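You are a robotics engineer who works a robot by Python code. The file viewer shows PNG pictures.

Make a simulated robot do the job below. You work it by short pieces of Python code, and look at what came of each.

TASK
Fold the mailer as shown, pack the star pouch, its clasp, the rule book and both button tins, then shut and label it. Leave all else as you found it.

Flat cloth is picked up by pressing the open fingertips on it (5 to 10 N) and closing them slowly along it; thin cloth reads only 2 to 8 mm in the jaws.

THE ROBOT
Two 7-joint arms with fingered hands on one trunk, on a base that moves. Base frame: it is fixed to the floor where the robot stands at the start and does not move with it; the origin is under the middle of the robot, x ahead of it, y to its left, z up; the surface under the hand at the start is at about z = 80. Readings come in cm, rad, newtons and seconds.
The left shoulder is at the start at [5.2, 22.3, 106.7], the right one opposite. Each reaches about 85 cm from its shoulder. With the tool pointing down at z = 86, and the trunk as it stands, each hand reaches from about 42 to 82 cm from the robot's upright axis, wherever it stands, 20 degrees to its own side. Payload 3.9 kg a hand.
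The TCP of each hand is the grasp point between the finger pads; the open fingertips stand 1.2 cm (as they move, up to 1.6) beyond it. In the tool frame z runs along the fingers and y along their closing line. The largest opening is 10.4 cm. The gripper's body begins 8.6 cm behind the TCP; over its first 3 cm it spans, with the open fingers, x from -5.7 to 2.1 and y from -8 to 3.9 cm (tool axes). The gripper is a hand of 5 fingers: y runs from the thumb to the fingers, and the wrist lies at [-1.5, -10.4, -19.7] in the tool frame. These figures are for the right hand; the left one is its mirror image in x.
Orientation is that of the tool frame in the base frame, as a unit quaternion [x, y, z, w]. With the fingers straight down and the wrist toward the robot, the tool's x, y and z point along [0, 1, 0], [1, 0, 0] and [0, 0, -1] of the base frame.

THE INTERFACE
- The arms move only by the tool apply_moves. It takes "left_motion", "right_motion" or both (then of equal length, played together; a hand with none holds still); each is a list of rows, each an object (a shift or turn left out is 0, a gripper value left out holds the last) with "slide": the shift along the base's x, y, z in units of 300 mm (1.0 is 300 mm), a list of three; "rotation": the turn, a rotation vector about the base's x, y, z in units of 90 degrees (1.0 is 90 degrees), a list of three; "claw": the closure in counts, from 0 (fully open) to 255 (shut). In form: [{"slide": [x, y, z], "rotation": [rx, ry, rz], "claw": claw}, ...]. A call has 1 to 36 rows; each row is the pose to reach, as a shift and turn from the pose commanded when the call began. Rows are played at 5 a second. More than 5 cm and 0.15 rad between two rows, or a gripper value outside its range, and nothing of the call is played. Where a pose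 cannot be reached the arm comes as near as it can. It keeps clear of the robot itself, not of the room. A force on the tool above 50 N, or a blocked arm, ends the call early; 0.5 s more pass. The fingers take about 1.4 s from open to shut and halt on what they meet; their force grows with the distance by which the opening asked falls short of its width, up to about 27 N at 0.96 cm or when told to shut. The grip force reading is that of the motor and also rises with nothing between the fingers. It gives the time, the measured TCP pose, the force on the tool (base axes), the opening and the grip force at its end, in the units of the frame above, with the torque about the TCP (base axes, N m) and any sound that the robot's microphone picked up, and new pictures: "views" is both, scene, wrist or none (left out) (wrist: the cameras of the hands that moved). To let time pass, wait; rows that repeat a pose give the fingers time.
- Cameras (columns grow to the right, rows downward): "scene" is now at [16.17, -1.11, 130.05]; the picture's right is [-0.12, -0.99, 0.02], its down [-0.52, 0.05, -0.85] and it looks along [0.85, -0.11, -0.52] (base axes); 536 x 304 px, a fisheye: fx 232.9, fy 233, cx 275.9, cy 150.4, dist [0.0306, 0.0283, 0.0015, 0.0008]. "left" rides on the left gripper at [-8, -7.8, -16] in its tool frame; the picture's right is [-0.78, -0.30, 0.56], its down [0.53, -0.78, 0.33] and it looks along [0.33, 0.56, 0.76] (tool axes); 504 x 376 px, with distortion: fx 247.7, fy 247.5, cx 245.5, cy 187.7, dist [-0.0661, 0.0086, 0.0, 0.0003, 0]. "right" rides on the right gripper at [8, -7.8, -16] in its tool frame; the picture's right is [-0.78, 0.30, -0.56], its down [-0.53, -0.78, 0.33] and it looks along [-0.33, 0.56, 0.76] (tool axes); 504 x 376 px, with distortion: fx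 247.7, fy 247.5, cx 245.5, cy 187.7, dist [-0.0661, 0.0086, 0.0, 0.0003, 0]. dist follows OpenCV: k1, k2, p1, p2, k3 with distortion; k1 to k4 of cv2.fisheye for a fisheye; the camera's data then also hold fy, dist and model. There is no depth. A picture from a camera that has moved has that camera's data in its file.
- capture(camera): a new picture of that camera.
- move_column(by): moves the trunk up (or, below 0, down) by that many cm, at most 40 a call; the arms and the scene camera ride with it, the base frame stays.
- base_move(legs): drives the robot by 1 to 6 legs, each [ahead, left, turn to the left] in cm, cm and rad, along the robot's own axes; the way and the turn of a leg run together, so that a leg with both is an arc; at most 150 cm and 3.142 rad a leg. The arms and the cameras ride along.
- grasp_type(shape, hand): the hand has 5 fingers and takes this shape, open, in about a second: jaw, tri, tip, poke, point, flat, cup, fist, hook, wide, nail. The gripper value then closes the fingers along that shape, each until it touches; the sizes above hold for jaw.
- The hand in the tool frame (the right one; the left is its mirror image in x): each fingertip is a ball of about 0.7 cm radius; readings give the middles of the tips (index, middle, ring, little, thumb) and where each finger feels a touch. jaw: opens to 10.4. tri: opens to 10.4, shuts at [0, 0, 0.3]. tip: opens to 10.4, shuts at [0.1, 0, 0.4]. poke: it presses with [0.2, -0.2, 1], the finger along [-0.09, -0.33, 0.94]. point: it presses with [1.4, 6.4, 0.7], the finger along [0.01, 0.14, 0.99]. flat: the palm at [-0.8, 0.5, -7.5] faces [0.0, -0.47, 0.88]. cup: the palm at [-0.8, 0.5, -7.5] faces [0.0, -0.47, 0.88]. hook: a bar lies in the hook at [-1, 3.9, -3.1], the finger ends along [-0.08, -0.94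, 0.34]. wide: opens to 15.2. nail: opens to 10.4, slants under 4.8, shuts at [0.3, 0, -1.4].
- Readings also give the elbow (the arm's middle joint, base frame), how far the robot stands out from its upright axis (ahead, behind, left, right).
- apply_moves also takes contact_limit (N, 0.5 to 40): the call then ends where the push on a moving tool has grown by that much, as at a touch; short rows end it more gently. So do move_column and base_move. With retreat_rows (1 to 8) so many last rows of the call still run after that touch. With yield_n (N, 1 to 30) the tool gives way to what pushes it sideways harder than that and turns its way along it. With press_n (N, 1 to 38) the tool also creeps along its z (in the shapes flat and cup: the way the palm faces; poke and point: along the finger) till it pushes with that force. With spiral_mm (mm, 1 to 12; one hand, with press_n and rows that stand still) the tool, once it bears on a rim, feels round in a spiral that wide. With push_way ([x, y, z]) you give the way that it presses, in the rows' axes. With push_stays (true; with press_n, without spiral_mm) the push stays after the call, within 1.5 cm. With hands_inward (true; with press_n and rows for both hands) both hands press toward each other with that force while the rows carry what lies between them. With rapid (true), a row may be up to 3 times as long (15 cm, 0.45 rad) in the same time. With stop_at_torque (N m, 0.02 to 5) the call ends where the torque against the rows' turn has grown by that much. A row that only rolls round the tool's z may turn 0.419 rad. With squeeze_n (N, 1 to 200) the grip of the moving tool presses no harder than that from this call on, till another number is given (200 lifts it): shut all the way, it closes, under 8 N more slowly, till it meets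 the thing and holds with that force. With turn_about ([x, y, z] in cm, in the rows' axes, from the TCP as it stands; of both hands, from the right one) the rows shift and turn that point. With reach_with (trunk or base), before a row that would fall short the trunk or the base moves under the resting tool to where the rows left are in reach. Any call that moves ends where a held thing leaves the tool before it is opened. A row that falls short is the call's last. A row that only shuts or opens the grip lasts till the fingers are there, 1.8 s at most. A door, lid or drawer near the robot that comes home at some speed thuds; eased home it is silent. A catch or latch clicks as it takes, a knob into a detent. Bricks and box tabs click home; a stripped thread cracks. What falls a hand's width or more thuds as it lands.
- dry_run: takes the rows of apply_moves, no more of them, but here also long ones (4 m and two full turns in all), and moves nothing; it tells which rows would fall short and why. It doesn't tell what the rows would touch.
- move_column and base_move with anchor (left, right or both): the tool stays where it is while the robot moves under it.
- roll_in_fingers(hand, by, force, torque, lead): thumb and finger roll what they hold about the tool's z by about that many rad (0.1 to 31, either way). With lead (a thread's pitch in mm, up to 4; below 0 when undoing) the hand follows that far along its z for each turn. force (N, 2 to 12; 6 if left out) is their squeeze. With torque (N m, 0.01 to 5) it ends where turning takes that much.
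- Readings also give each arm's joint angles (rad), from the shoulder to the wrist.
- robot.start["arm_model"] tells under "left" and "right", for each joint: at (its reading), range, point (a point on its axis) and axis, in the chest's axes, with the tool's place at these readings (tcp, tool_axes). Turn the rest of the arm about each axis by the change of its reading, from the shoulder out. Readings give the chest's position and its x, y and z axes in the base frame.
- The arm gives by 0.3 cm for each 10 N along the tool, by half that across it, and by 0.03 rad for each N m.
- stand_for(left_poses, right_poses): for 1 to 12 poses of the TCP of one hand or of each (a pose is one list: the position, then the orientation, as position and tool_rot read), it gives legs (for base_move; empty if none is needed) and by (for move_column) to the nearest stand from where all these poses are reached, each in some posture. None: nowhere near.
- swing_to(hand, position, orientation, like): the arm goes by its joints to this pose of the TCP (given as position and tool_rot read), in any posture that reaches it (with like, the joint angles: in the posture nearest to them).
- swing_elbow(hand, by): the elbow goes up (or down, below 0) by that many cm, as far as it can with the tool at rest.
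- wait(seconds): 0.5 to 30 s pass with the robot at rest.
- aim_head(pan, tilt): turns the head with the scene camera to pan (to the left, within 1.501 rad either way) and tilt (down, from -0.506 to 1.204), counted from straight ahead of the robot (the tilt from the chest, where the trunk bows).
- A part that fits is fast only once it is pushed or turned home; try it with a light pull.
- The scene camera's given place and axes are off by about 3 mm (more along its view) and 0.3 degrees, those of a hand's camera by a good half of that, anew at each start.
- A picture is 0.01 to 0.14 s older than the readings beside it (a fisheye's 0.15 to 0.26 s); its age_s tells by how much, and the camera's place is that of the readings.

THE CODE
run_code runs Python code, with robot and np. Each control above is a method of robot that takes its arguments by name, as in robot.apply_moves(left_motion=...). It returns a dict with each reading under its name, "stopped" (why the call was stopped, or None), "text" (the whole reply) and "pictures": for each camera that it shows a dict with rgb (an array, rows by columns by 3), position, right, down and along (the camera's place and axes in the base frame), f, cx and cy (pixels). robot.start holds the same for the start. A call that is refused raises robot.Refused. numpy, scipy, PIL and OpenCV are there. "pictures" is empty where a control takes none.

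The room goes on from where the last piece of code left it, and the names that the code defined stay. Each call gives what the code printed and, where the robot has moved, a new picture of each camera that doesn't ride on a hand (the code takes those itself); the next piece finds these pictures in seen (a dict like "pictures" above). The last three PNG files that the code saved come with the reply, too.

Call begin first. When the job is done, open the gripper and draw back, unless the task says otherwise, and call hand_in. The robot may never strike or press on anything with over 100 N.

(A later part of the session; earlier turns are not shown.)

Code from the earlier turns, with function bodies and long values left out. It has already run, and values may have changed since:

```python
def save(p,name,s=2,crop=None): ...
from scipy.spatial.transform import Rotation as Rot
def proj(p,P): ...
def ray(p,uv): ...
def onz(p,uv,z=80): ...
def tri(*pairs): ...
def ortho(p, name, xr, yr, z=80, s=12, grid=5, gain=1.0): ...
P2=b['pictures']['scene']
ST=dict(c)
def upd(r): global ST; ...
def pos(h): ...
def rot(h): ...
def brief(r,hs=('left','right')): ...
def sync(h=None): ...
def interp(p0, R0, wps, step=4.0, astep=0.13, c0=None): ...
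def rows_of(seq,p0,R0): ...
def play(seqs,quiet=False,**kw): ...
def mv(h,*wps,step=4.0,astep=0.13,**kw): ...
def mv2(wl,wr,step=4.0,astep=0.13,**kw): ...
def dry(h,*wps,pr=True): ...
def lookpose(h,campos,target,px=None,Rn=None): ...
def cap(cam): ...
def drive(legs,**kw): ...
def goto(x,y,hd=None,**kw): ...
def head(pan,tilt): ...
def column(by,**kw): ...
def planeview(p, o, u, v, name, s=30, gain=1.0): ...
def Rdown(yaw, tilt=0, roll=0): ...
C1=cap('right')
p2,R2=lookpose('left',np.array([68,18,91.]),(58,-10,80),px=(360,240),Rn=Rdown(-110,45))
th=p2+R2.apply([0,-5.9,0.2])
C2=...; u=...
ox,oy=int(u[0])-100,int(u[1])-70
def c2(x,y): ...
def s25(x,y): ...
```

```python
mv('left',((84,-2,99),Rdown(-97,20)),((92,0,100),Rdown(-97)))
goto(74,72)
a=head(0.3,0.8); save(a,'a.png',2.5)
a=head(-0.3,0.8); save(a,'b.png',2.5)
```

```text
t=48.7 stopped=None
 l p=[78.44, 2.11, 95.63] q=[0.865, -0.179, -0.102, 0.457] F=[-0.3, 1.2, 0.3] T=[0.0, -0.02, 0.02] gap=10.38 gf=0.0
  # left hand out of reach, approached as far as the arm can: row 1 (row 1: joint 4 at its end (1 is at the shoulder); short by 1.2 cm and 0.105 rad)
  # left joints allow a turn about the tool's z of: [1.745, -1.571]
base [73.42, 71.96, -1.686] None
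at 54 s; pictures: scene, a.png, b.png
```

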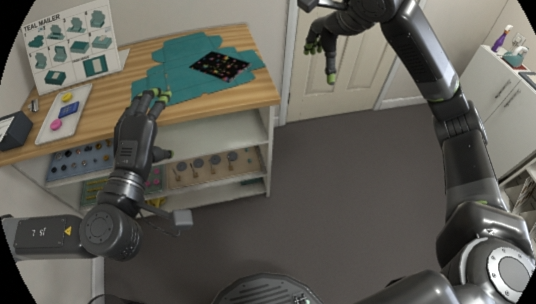

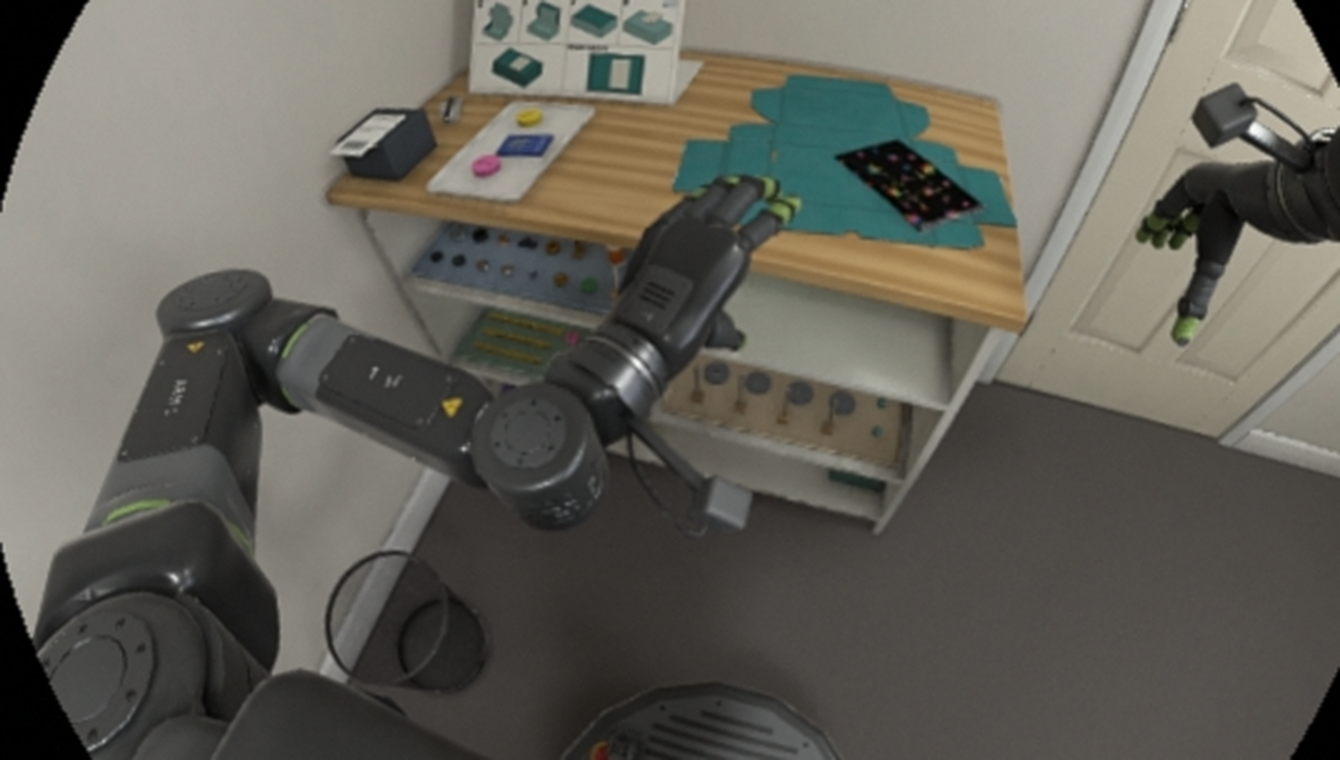

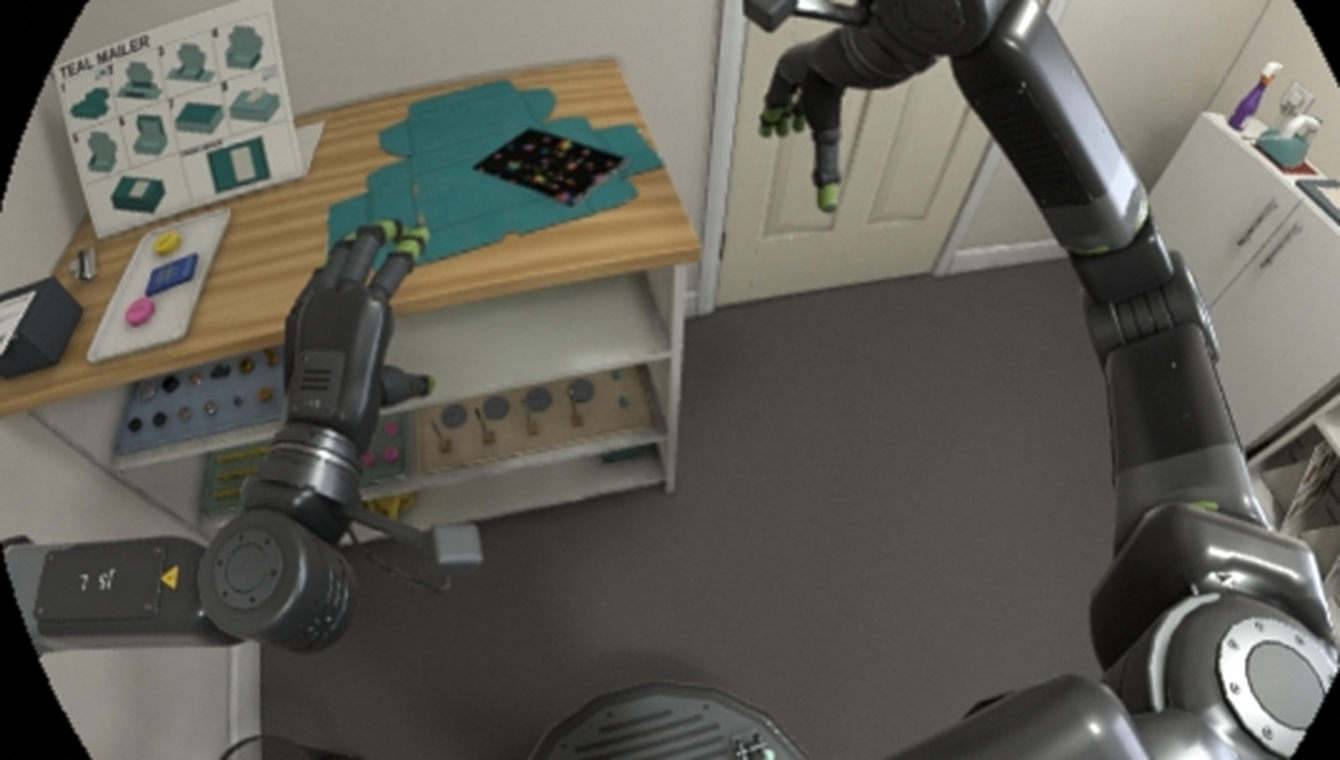

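```python
AM=robot.start['arm_model']
def chest():
    return np.array(ST['chest position'],float),np.array(ST['chest axes'],float).T
def fk(h,q,ch=None,full=False):
    m=AM[h]; c,C=ch or chest()
    R=np.eye(3); t=np.zeros(3); pts=[];axs=[]
    for i in range(7):
        a=np.array(m['axis'][i]); a=a/np.linalg.norm(a); p=np.array(m['point'][i])
        pts.append(c+C@(R@p+t)); axs.append(C@R@a)
        Ri=Rot.from_rotvec(a*(q[i]-m['at'][i])).as_matrix()
        t=R@(p-Ri@p)+t; R=R@Ri
    P=c+C@(R@np.array(m['tcp'])+t); T=C@R@np.array(m['tool_axes']).T
    return (P,T,np.array(pts),np.array(axs)) if full else (P,T)
for h in('left','right'): print(fk(h,ST[h+'_joint angles'])[0],pos(h))
def rel(f,l,z):
    X,Y,H=ST['robot x, y, heading']; return np.array([X+f*np.cos(H)-l*np.sin(H),Y+f*np.sin(H)+l*np.cos(H),z])
def hdg(): return np.degrees(ST['robot x, y, heading'][2])
def swing(h,p,R,like=None):
    kw={} if like is None else {'like':list(map(float,like))}
    r=upd(robot.swing_to(hand=h,position=list(map(float,p)),orientation=list(map(float,R.as_quat())),**kw)); sync(h); brief(r,(h,)); return r
swing('left',rel(50,26,101),Rdown(hdg()),like=robot.start['right_joint angles'])
print(ST['left_joint angles'],ST['left_elbow'])
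mv('right',(rel(50,-26,101),Rdown(hdg())))
```

```text
[75.95 24.77 95.7 ] [75.99 24.73 95.57]
[42.44 22.88 99.97] [42.54 22.72 99.79]
t=56.3 stopped=None
 l p=[93.55, 19.32, 101.01] q=[0.998, -0.059, 0.0, -0.001] F=[0.4, 0.1, 0.0] T=[0.01, -0.03, -0.04] gap=10.38 gf=0.0
[1.487, 0.932, -0.785, 1.995, 1.143, -1.775, 0.812] [118.18, 41.47, 103.5]
t=57.7 stopped=None
 r p=[42.05, 25.24, 100.93] q=[0.998, -0.057, 0.001, -0.001] F=[0.0, 0.4, -0.7] T=[0.0, -0.01, 0.01] gap=10.35 gf=0.1
  # right joints allow a turn about the tool's z of: [2.618, -2.967]
at 58 s; pictures: scene
```

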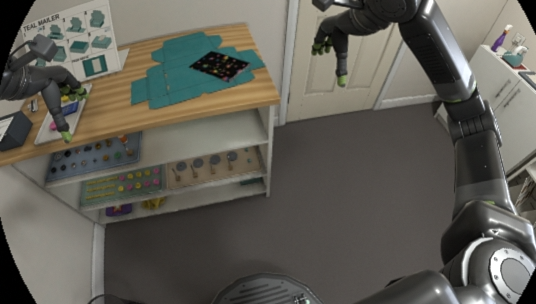

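```python
drive([[0,0,-3.14]])
goto(80,95)
a=head(0,0.45); W1=a; save(a,'a.png',2.5); save(a,'b.png',5,(130,70,410,200))
```

```text
base [73.66, 72.13, 1.425] None
base [80.19, 94.73, 1.423] None
at 69 s; pictures: scene, a.png, b.png
```

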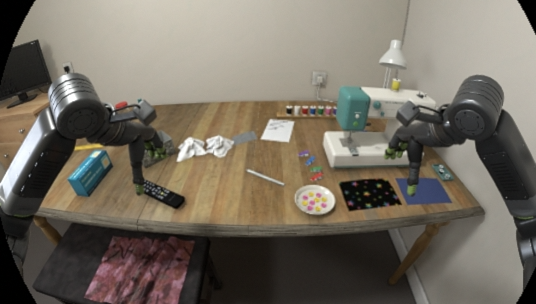

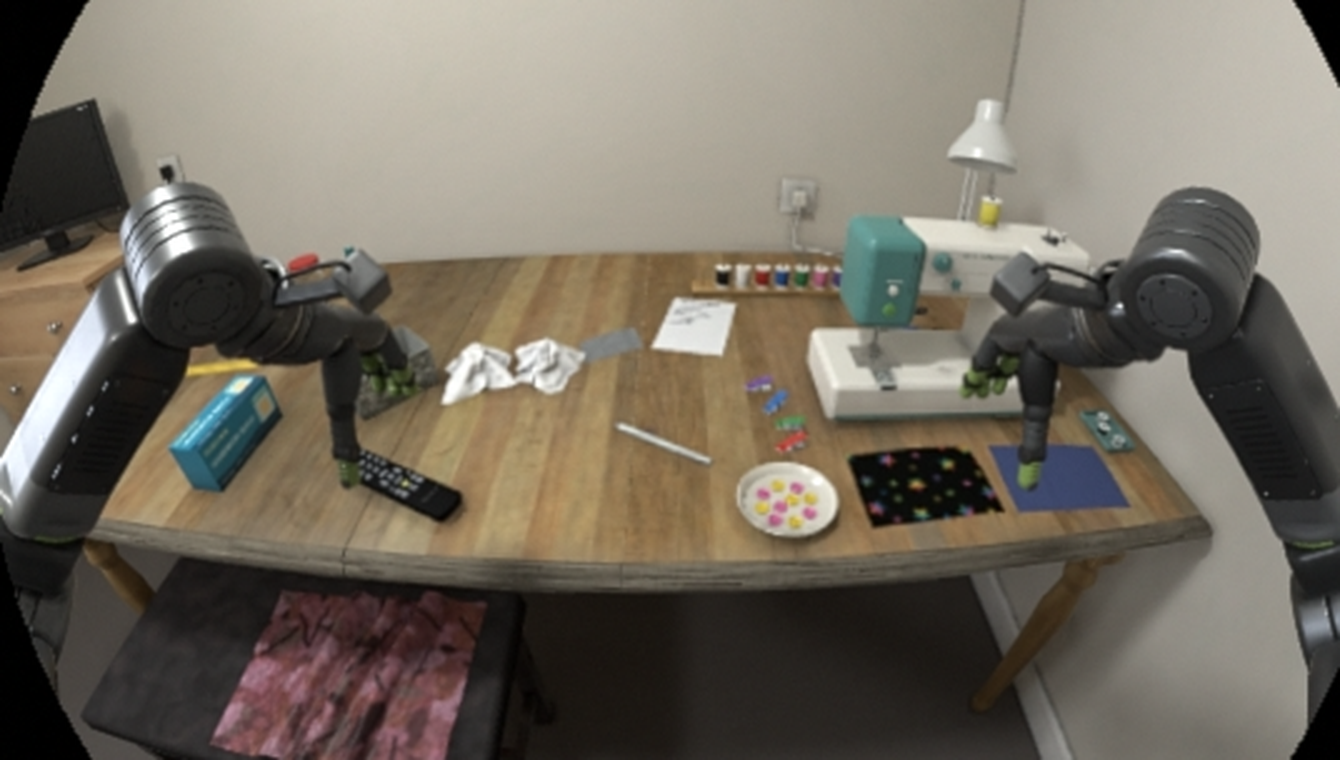

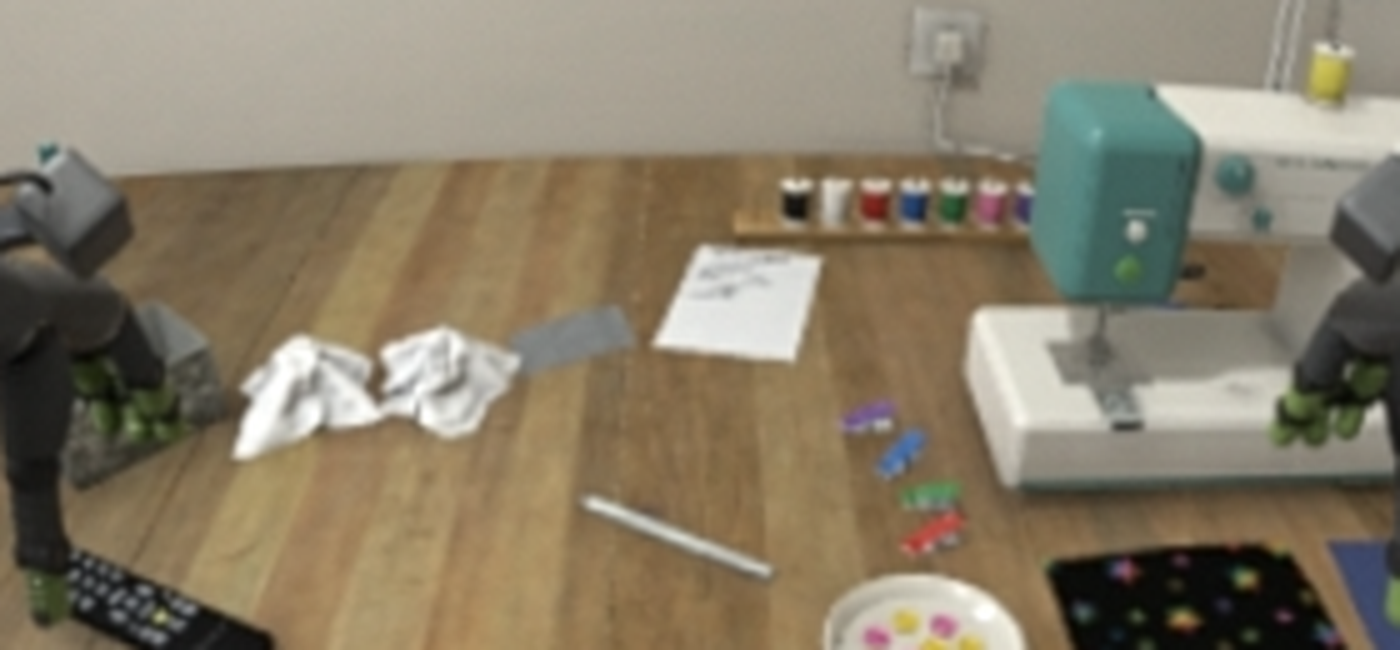

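```python
X,e=tri((W1,s25(620,428)),(P2,(703/2,135/2))); print(X,e)
X2,e=tri((W1,s25(711,462)),(P2,(739/2,137/2))); print(X2,e)
print(tri((W1,s25(1208,520)),(P2,(928/2,152/2))))
print(onz(W1,[s25(620,428),s25(711,462),s25(1105,430),s25(620,565),s25(1208,520)],76))
```

```text
[ 81.51 178.16  75.27] [0.1, 0.1]
[ 93.23 169.04  75.52] [0.48, 0.48]
(array([169.27, 143.08,  71.91]), [0.14, 0.14])
[[ 81.58 177.13  76.  ]
 [ 93.45 168.07  76.  ]
 [159.67 163.11  76.  ]
 [ 80.21 152.32  76.  ]
 [163.32 140.79  76.  ]]
at 69 s; pictures: none, as the robot has not moved
```

```python
goto(84,108)
p2,R2=lookpose('right',np.array([88,163,102.]),(87.3,173,75.3),px=(165,170),Rn=Rdown(hdg())); print(p2,R2.as_matrix())
d=dry('right',(p2,R2))
mv('right',((p2[0],p2[1],98),R2),(p2,R2)); K1=cap('right'); save(K1,'a.png',2.5)
ortho(K1,'b.png',(75,100),(162,185),z=75.5,s=45,gain=1.0);
```

```text
base [84.14, 108.07, 1.433] None
[ 94.71 167.53  84.24] [[-0.99  0.08 -0.11]
 [ 0.1   0.98 -0.15]
 [ 0.1  -0.16 -0.98]]
right 4 rows: every row is in reach
right fingertips at the last pose, as now bent (base frame): [[94.6, 173.4, 83.0], [96.3, 173.3, 82.7], [98.0, 173.2, 83.0], [99.7, 173.2, 84.7], [94.3, 161.9, 84.9]]
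t=73.8 stopped=None
 r p=[94.76, 167.81, 83.94] q=[0.046, 0.994, -0.078, -0.054] F=[-0.3, 0.8, 0.1] T=[-0.02, 0.01, -0.01] gap=10.35 gf=0.1
  # right joints allow a turn about the tool's z of: [1.396, -1.745]
at 74 s; pictures: scene, a.png, b.png
```

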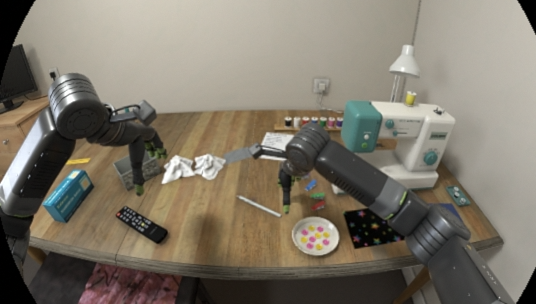

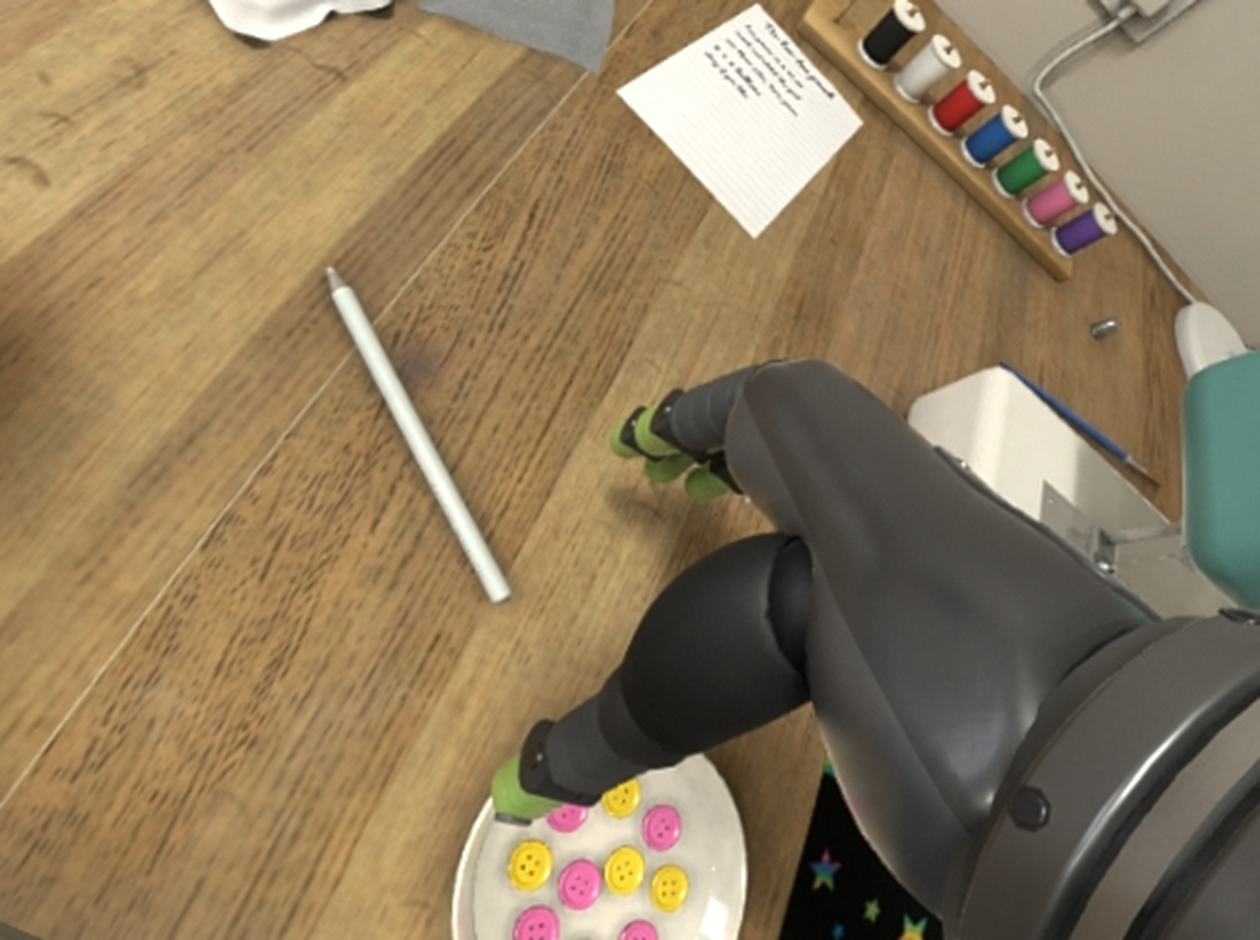

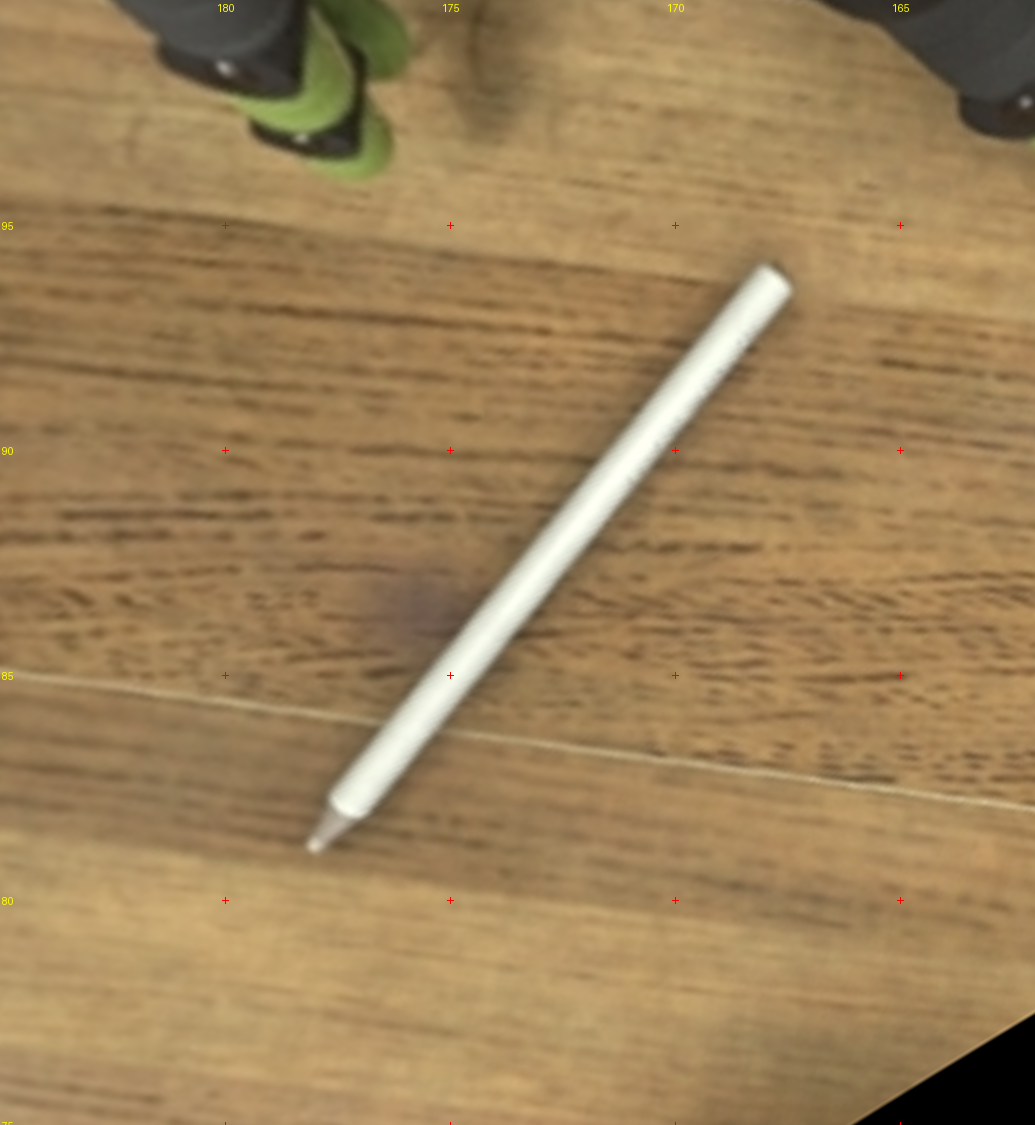

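```python
print(onz(K1,[s25(757,5),s25(862,122),s25(755,237),s25(617,92)],75.2))
mv('right',((p2[0],p2[1],94),R2))
goto(84,116)
p2,R2=lookpose('right',np.array([95,193,100.]),(99,211,75.3),px=(165,150),Rn=Rdown(hdg(),30)); print(p2,R2.as_matrix())
d=dry('right',(p2,R2))
```

```text
[[ 95.53 217.39  75.2 ]
 [107.25 213.39  75.2 ]
 [100.77 194.9   75.2 ]
 [ 88.96 198.94  75.2 ]]
t=75.1 stopped=None
 r p=[94.46, 167.62, 94.05] q=[0.046, 0.994, -0.078, -0.054] F=[-0.3, -0.6, -0.8] T=[0.0, 0.01, 0.03] gap=10.35 gf=0.0
  # right joints allow a turn about the tool's z of: [1.396, -1.745]
base [83.6, 116.26, 1.43] None
[104.96 200.13  84.81] [[-0.98  0.18  0.05]
 [ 0.18  0.98  0.06]
 [-0.03  0.06 -1.  ]]
right 3 rows: right hand would fall short: row 2, 3 (row 2: the arm is stretched; short by 0.7 cm and 0.0 rad; no clear posture reaches the last pose from here; it does with the base 10.0 cm ahead and 0.0 to the left and the trunk moved by -15.0; with reach_with the robot looks for a place from which the rows are in reach)
right fingertips at the last pose, as now bent (base frame): [[105.5, 206.0, 84.9], [107.2, 205.8, 84.9], [108.9, 205.5, 85.3], [110.2, 204.9, 87.3], [104.1, 194.4, 84.3]]
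at 77 s; pictures: scene
```

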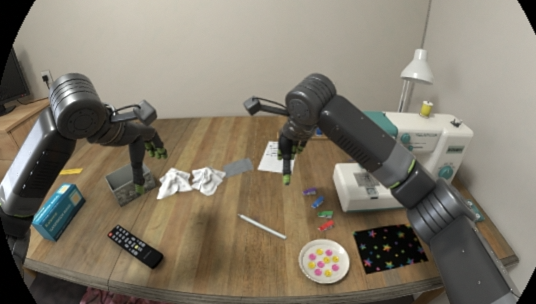

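```python
p2,R2=lookpose('right',np.array([92,187,102.]),(99,211,75.3),px=(165,130),Rn=Rdown(hdg(),30)); print(p2,R2.as_matrix())
d=dry('right',(p2,R2))
if 'every row' in d['text']:
    mv('right',(p2,R2)); K2=cap('right'); save(K2,'a.png',2.5)
    o=np.array([95.53,217.39,75.2]); planeview(K2,o,np.array([107.25,213.39,75.2])-o,(np.array([88.96,198.94,75.2])-o)*0.6,'b.png',s=80)
```

```text
[103.44 193.98  87.81] [[-0.97  0.23  0.12]
 [ 0.24  0.97  0.09]
 [-0.1   0.11 -0.99]]
right 3 rows: right hand would fall short: row 3 (row 3: the arm is stretched; short by 1.2 cm and 0.017 rad; the last pose is in reach with the trunk moved by -5.0 cm; with reach_with the robot looks for a place from which the rows are in reach)
right fingertips at the last pose, as now bent (base frame): [[104.4, 199.8, 88.2], [106.0, 199.5, 88.2], [107.6, 199.0, 88.8], [108.8, 198.3, 90.8], [102.2, 188.3, 87.0]]
at 77 s; pictures: scene
```

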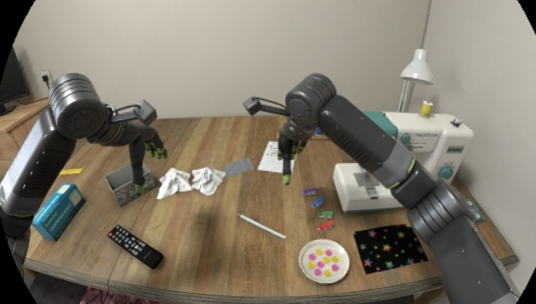

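```python
p2,R2=lookpose('right',np.array([87,185,102.]),(99,211,75.3),px=(165,130),Rn=Rdown(hdg()+5,30)); print(p2)
d=dry('right',(p2,R2))
if 'every row' in d['text']:
    mv('right',(p2,R2)); K2=cap('right'); save(K2,'a.png',2.5)
    o=np.array([95.53,217.39,75.2]); planeview(K2,o,np.array([107.25,213.39,75.2])-o,(np.array([88.96,198.94,75.2])-o)*0.6,'b.png',s=80)
```

```text
[100.29 191.68  89.36]
right 2 rows: every row is in reach
right fingertips at the last pose, as now bent (base frame): [[101.5, 197.4, 90.0], [103.1, 197.0, 90.2], [104.6, 196.5, 91.0], [105.5, 195.6, 93.0], [98.9, 186.1, 88.2]]
t=78.3 stopped=None
 r p=[100.24, 191.81, 89.24] q=[0.143, 0.981, 0.069, 0.108] F=[-0.1, 1.4, -0.3] T=[-0.02, -0.01, -0.01] gap=10.35 gf=0.1
  # right joints allow a turn about the tool's z of: [0.175, -0.698]
at 78 s; pictures: scene, a.png, b.png
```

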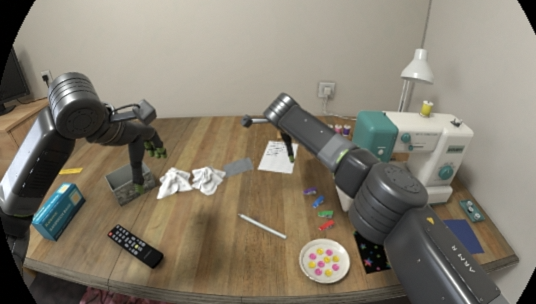

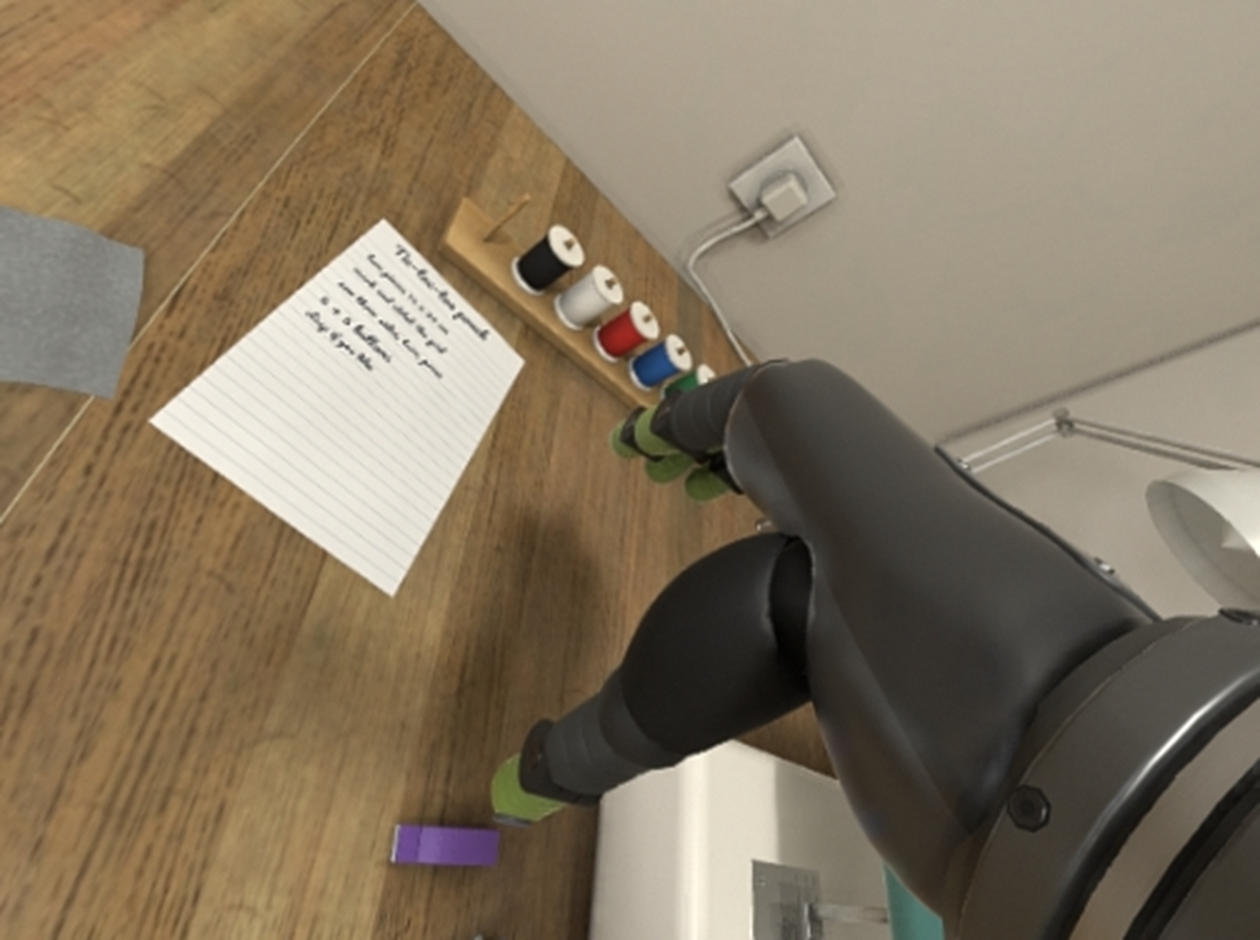

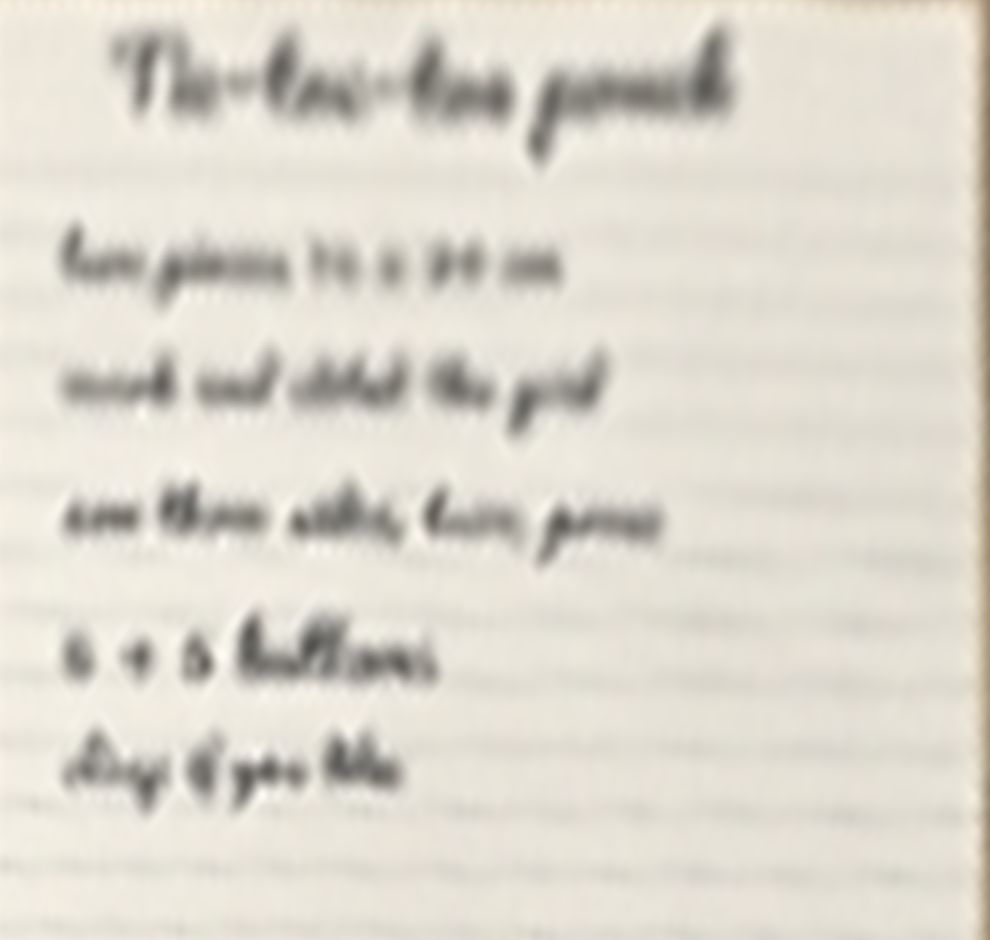

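```python
mv('right',((95,172,100),Rdown(hdg())))
goto(84,95)
mv('right',(rel(50,-26,101),Rdown(hdg())))
goto(104,98)
p2,R2=lookpose('right',np.array([143,148,104.]),(158,163,75.3),px=(165,150),Rn=Rdown(hdg()-20,0)); print(p2,R2.as_matrix())
d=dry('right',(p2,R2))
```

```text
t=80.2 stopped=None
 r p=[94.99, 172.18, 99.88] q=[0.069, 0.998, 0.0, 0.001] F=[0.6, 0.2, 0.5] T=[0.02, 0.02, -0.01] gap=10.35 gf=0.0
  # right joints allow a turn about the tool's z of: [1.745, -2.269]
base [84.17, 94.99, 1.427] None
t=84.4 stopped=None
 r p=[117.25, 140.84, 101.05] q=[0.071, 0.997, 0.0, -0.001] F=[-0.6, -0.8, -0.9] T=[0.04, 0.03, 0.03] gap=10.35 gf=0.1
  # right joints allow a turn about the tool's z of: [2.618, -2.967]
base [103.23, 98.07, 1.418] None
[156.16 149.34  89.66] [[-0.82  0.56  0.14]
 [ 0.56  0.83 -0.04]
 [-0.14  0.05 -0.99]]
right 3 rows: every row is in reach
right fingertips at the last pose, as now bent (base frame): [[158.9, 154.4, 89.5], [160.3, 153.6, 89.7], [161.7, 152.6, 90.3], [162.5, 151.7, 92.4], [152.8, 144.4, 89.2]]
at 86 s; pictures: scene
```

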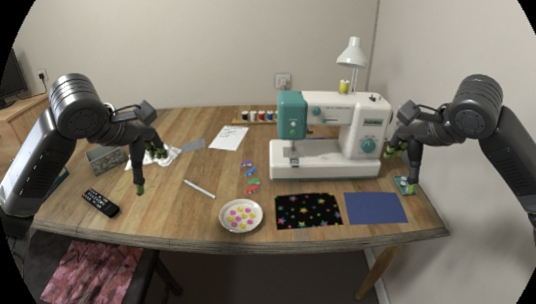

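```python
print(ST['right_elbow'])
p2,R2=lookpose('right',np.array([136,150,104.]),(158,163,75.3),px=(215,110),Rn=Rdown(hdg()-20,0)); print(p2,R2.as_matrix())
d=dry('right',(p2,R2))
mv('right',(p2,R2)); K3=cap('right'); save(K3,'a.png',2.5); print(ST['right_elbow'])
ortho(K3,'b.png',(150,168),(152,174),z=75.5,s=45,gain=1.0);
```

```text
[155.06, 114.79, 105.41]
[148.19 147.02  89.06] [[-0.75  0.66  0.07]
 [ 0.63  0.74 -0.23]
 [-0.2  -0.13 -0.97]]
right 2 rows: every row is in reach
right fingertips at the last pose, as now bent (base frame): [[151.5, 151.6, 87.9], [152.9, 150.6, 88.1], [154.1, 149.6, 88.8], [155.0, 148.9, 91.0], [144.2, 142.6, 89.6]]
t=87.8 stopped=None
 r p=[147.98, 146.83, 88.95] q=[0.347, 0.93, -0.097, 0.073] F=[-0.6, 0.8, -0.2] T=[0.0, 0.02, -0.02] gap=10.35 gf=0.1
  # right joints allow a turn about the tool's z of: [1.745, -2.269]
[153.75, 116.35, 102.1]
at 88 s; pictures: scene, a.png, b.png
```

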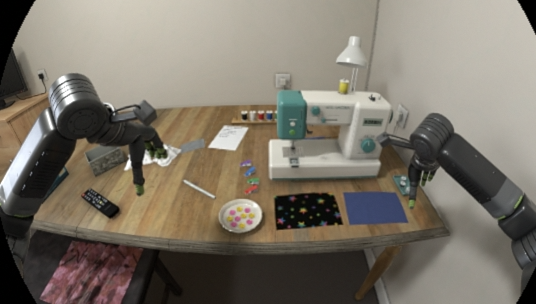

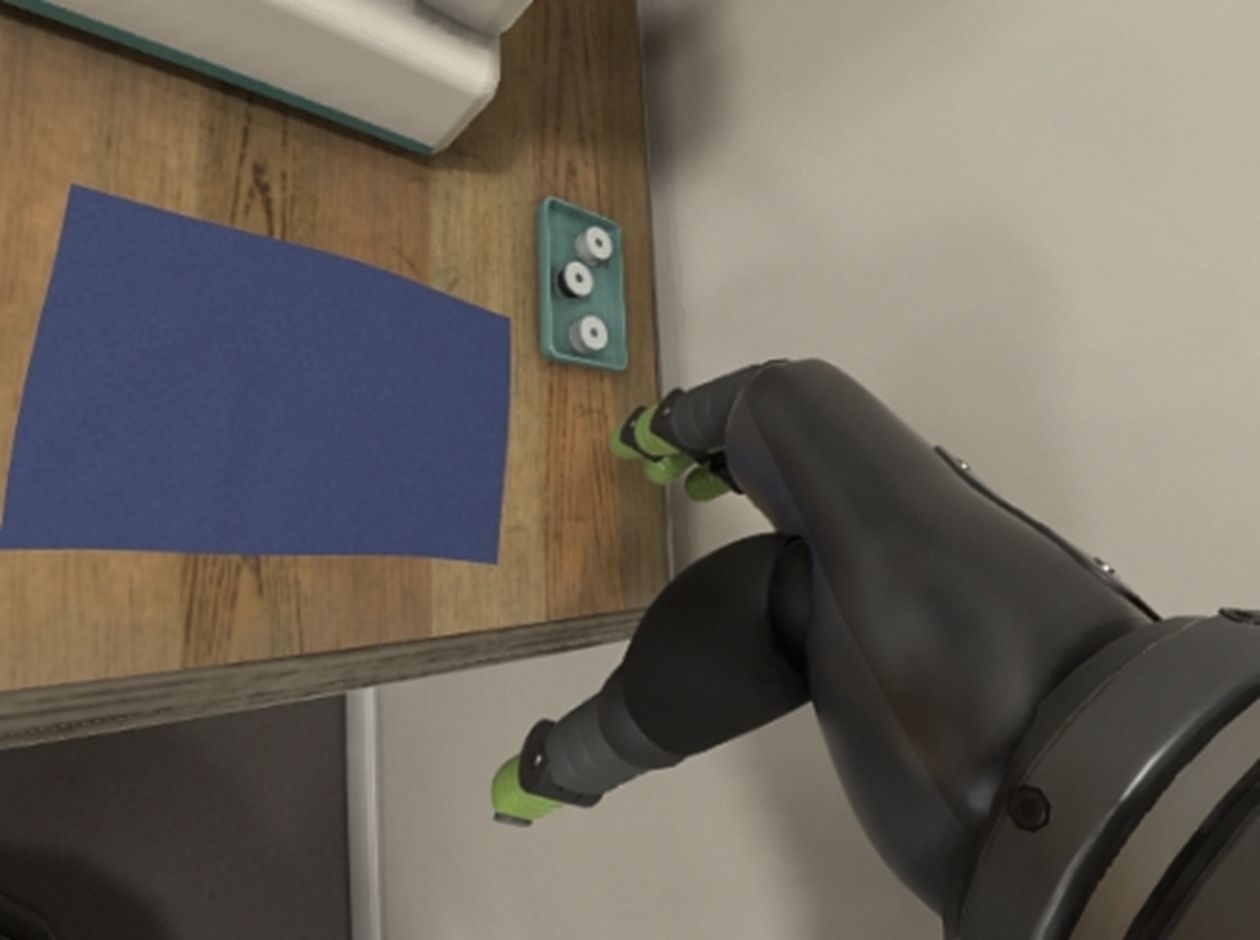

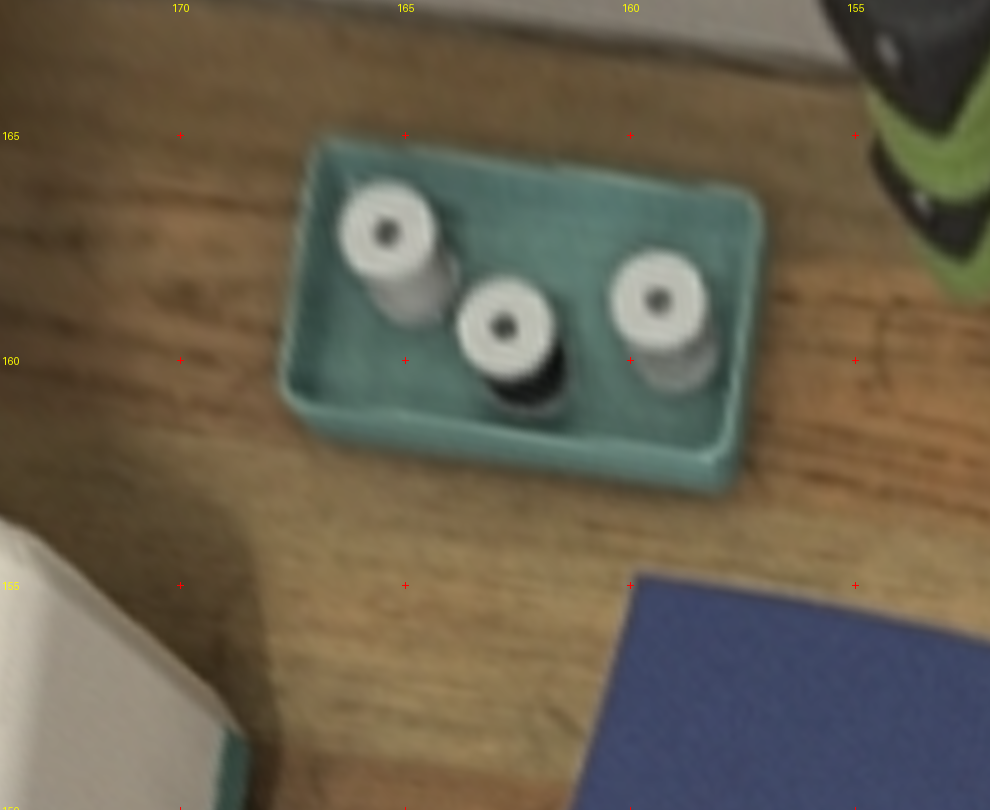

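```python
mv('right',(rel(50,-26,101),Rdown(hdg())))
goto(30,92)
a=head(0.1,0.45); save(a,'a.png',2.5)
drive([[-15,0,0],[0,0,1.6]])
goto(-20,80)
a=head(0,0.55); save(a,'b.png',2.5)
a=head(0.9,0.45); save(a,'c.png',2.5)
```

```text
t=89.4 stopped=None
 r p=[136.58, 143.38, 101.05] q=[0.077, 0.997, -0.001, 0.001] F=[-0.2, -0.1, 0.0] T=[-0.02, 0.01, -0.01] gap=10.35 gf=0.0
  # right joints allow a turn about the tool's z of: [2.618, -2.967]
base [30.04, 91.76, 1.419] None
base [27.7, 76.92, 3.033] None
base [-20.64, 80.41, 3.027] None
at 106 s; pictures: scene, a.png, b.png, c.png
```

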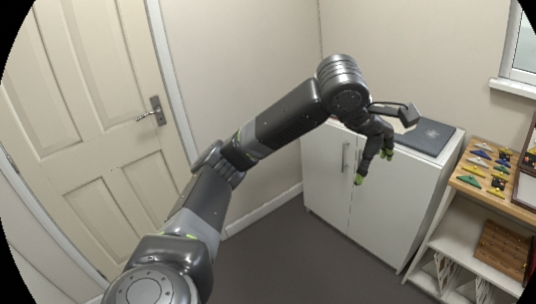

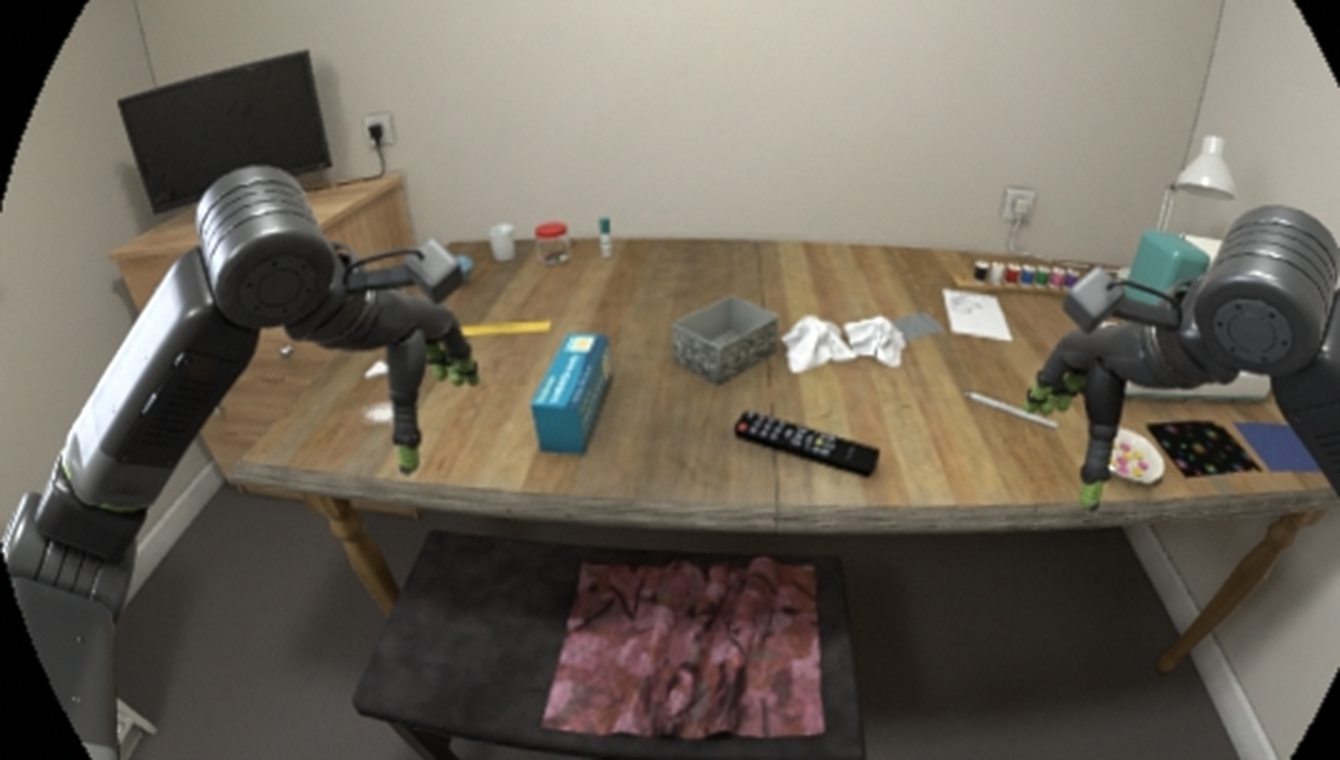

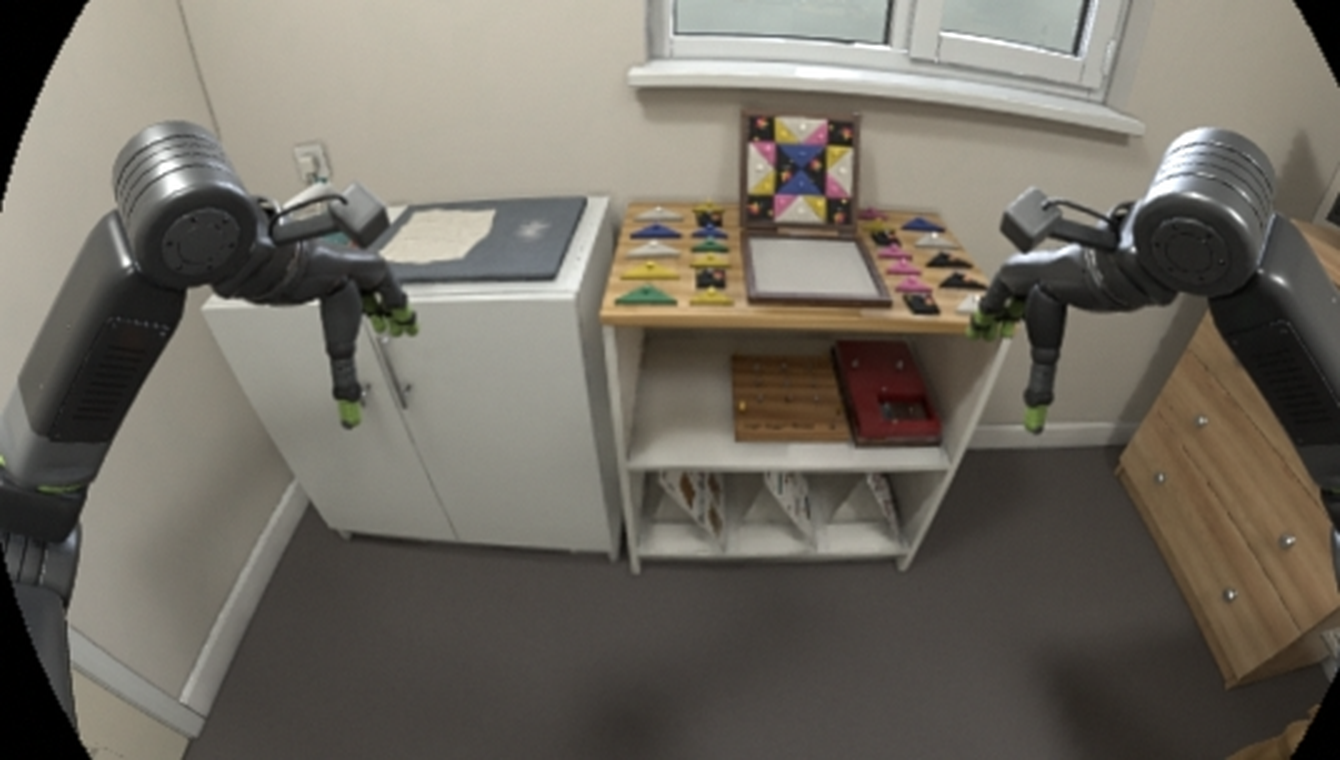

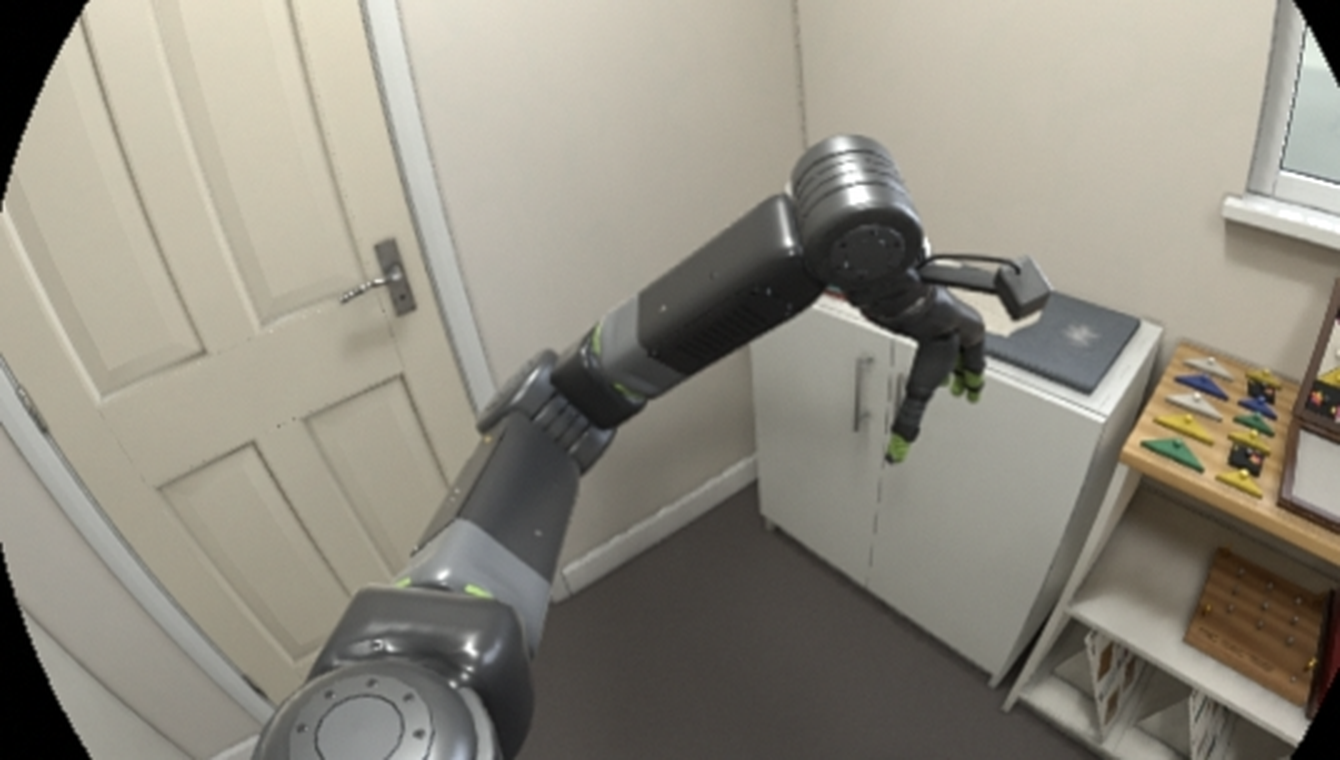

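```python
goto(20,75)
drive([[0,0,(-1.693+2*np.pi)-ST['robot x, y, heading'][2]]])
goto(72,68)
goto(72,50,-1.693)
a=head(0,0.6); save(a,'a.png',2.5); print(ST['stands out'],ST['chest position'])
```

```text
base [20.39, 75.31, 3.037] None
base [20.48, 75.04, -1.706] None
base [72.16, 68.1, -1.708] None
base [72.1, 50.31, -1.691] None
[57.9, 41.9, 55.7, 56.8] [71.95, 48.65, 107.17]
at 120 s; pictures: scene, a.png
```

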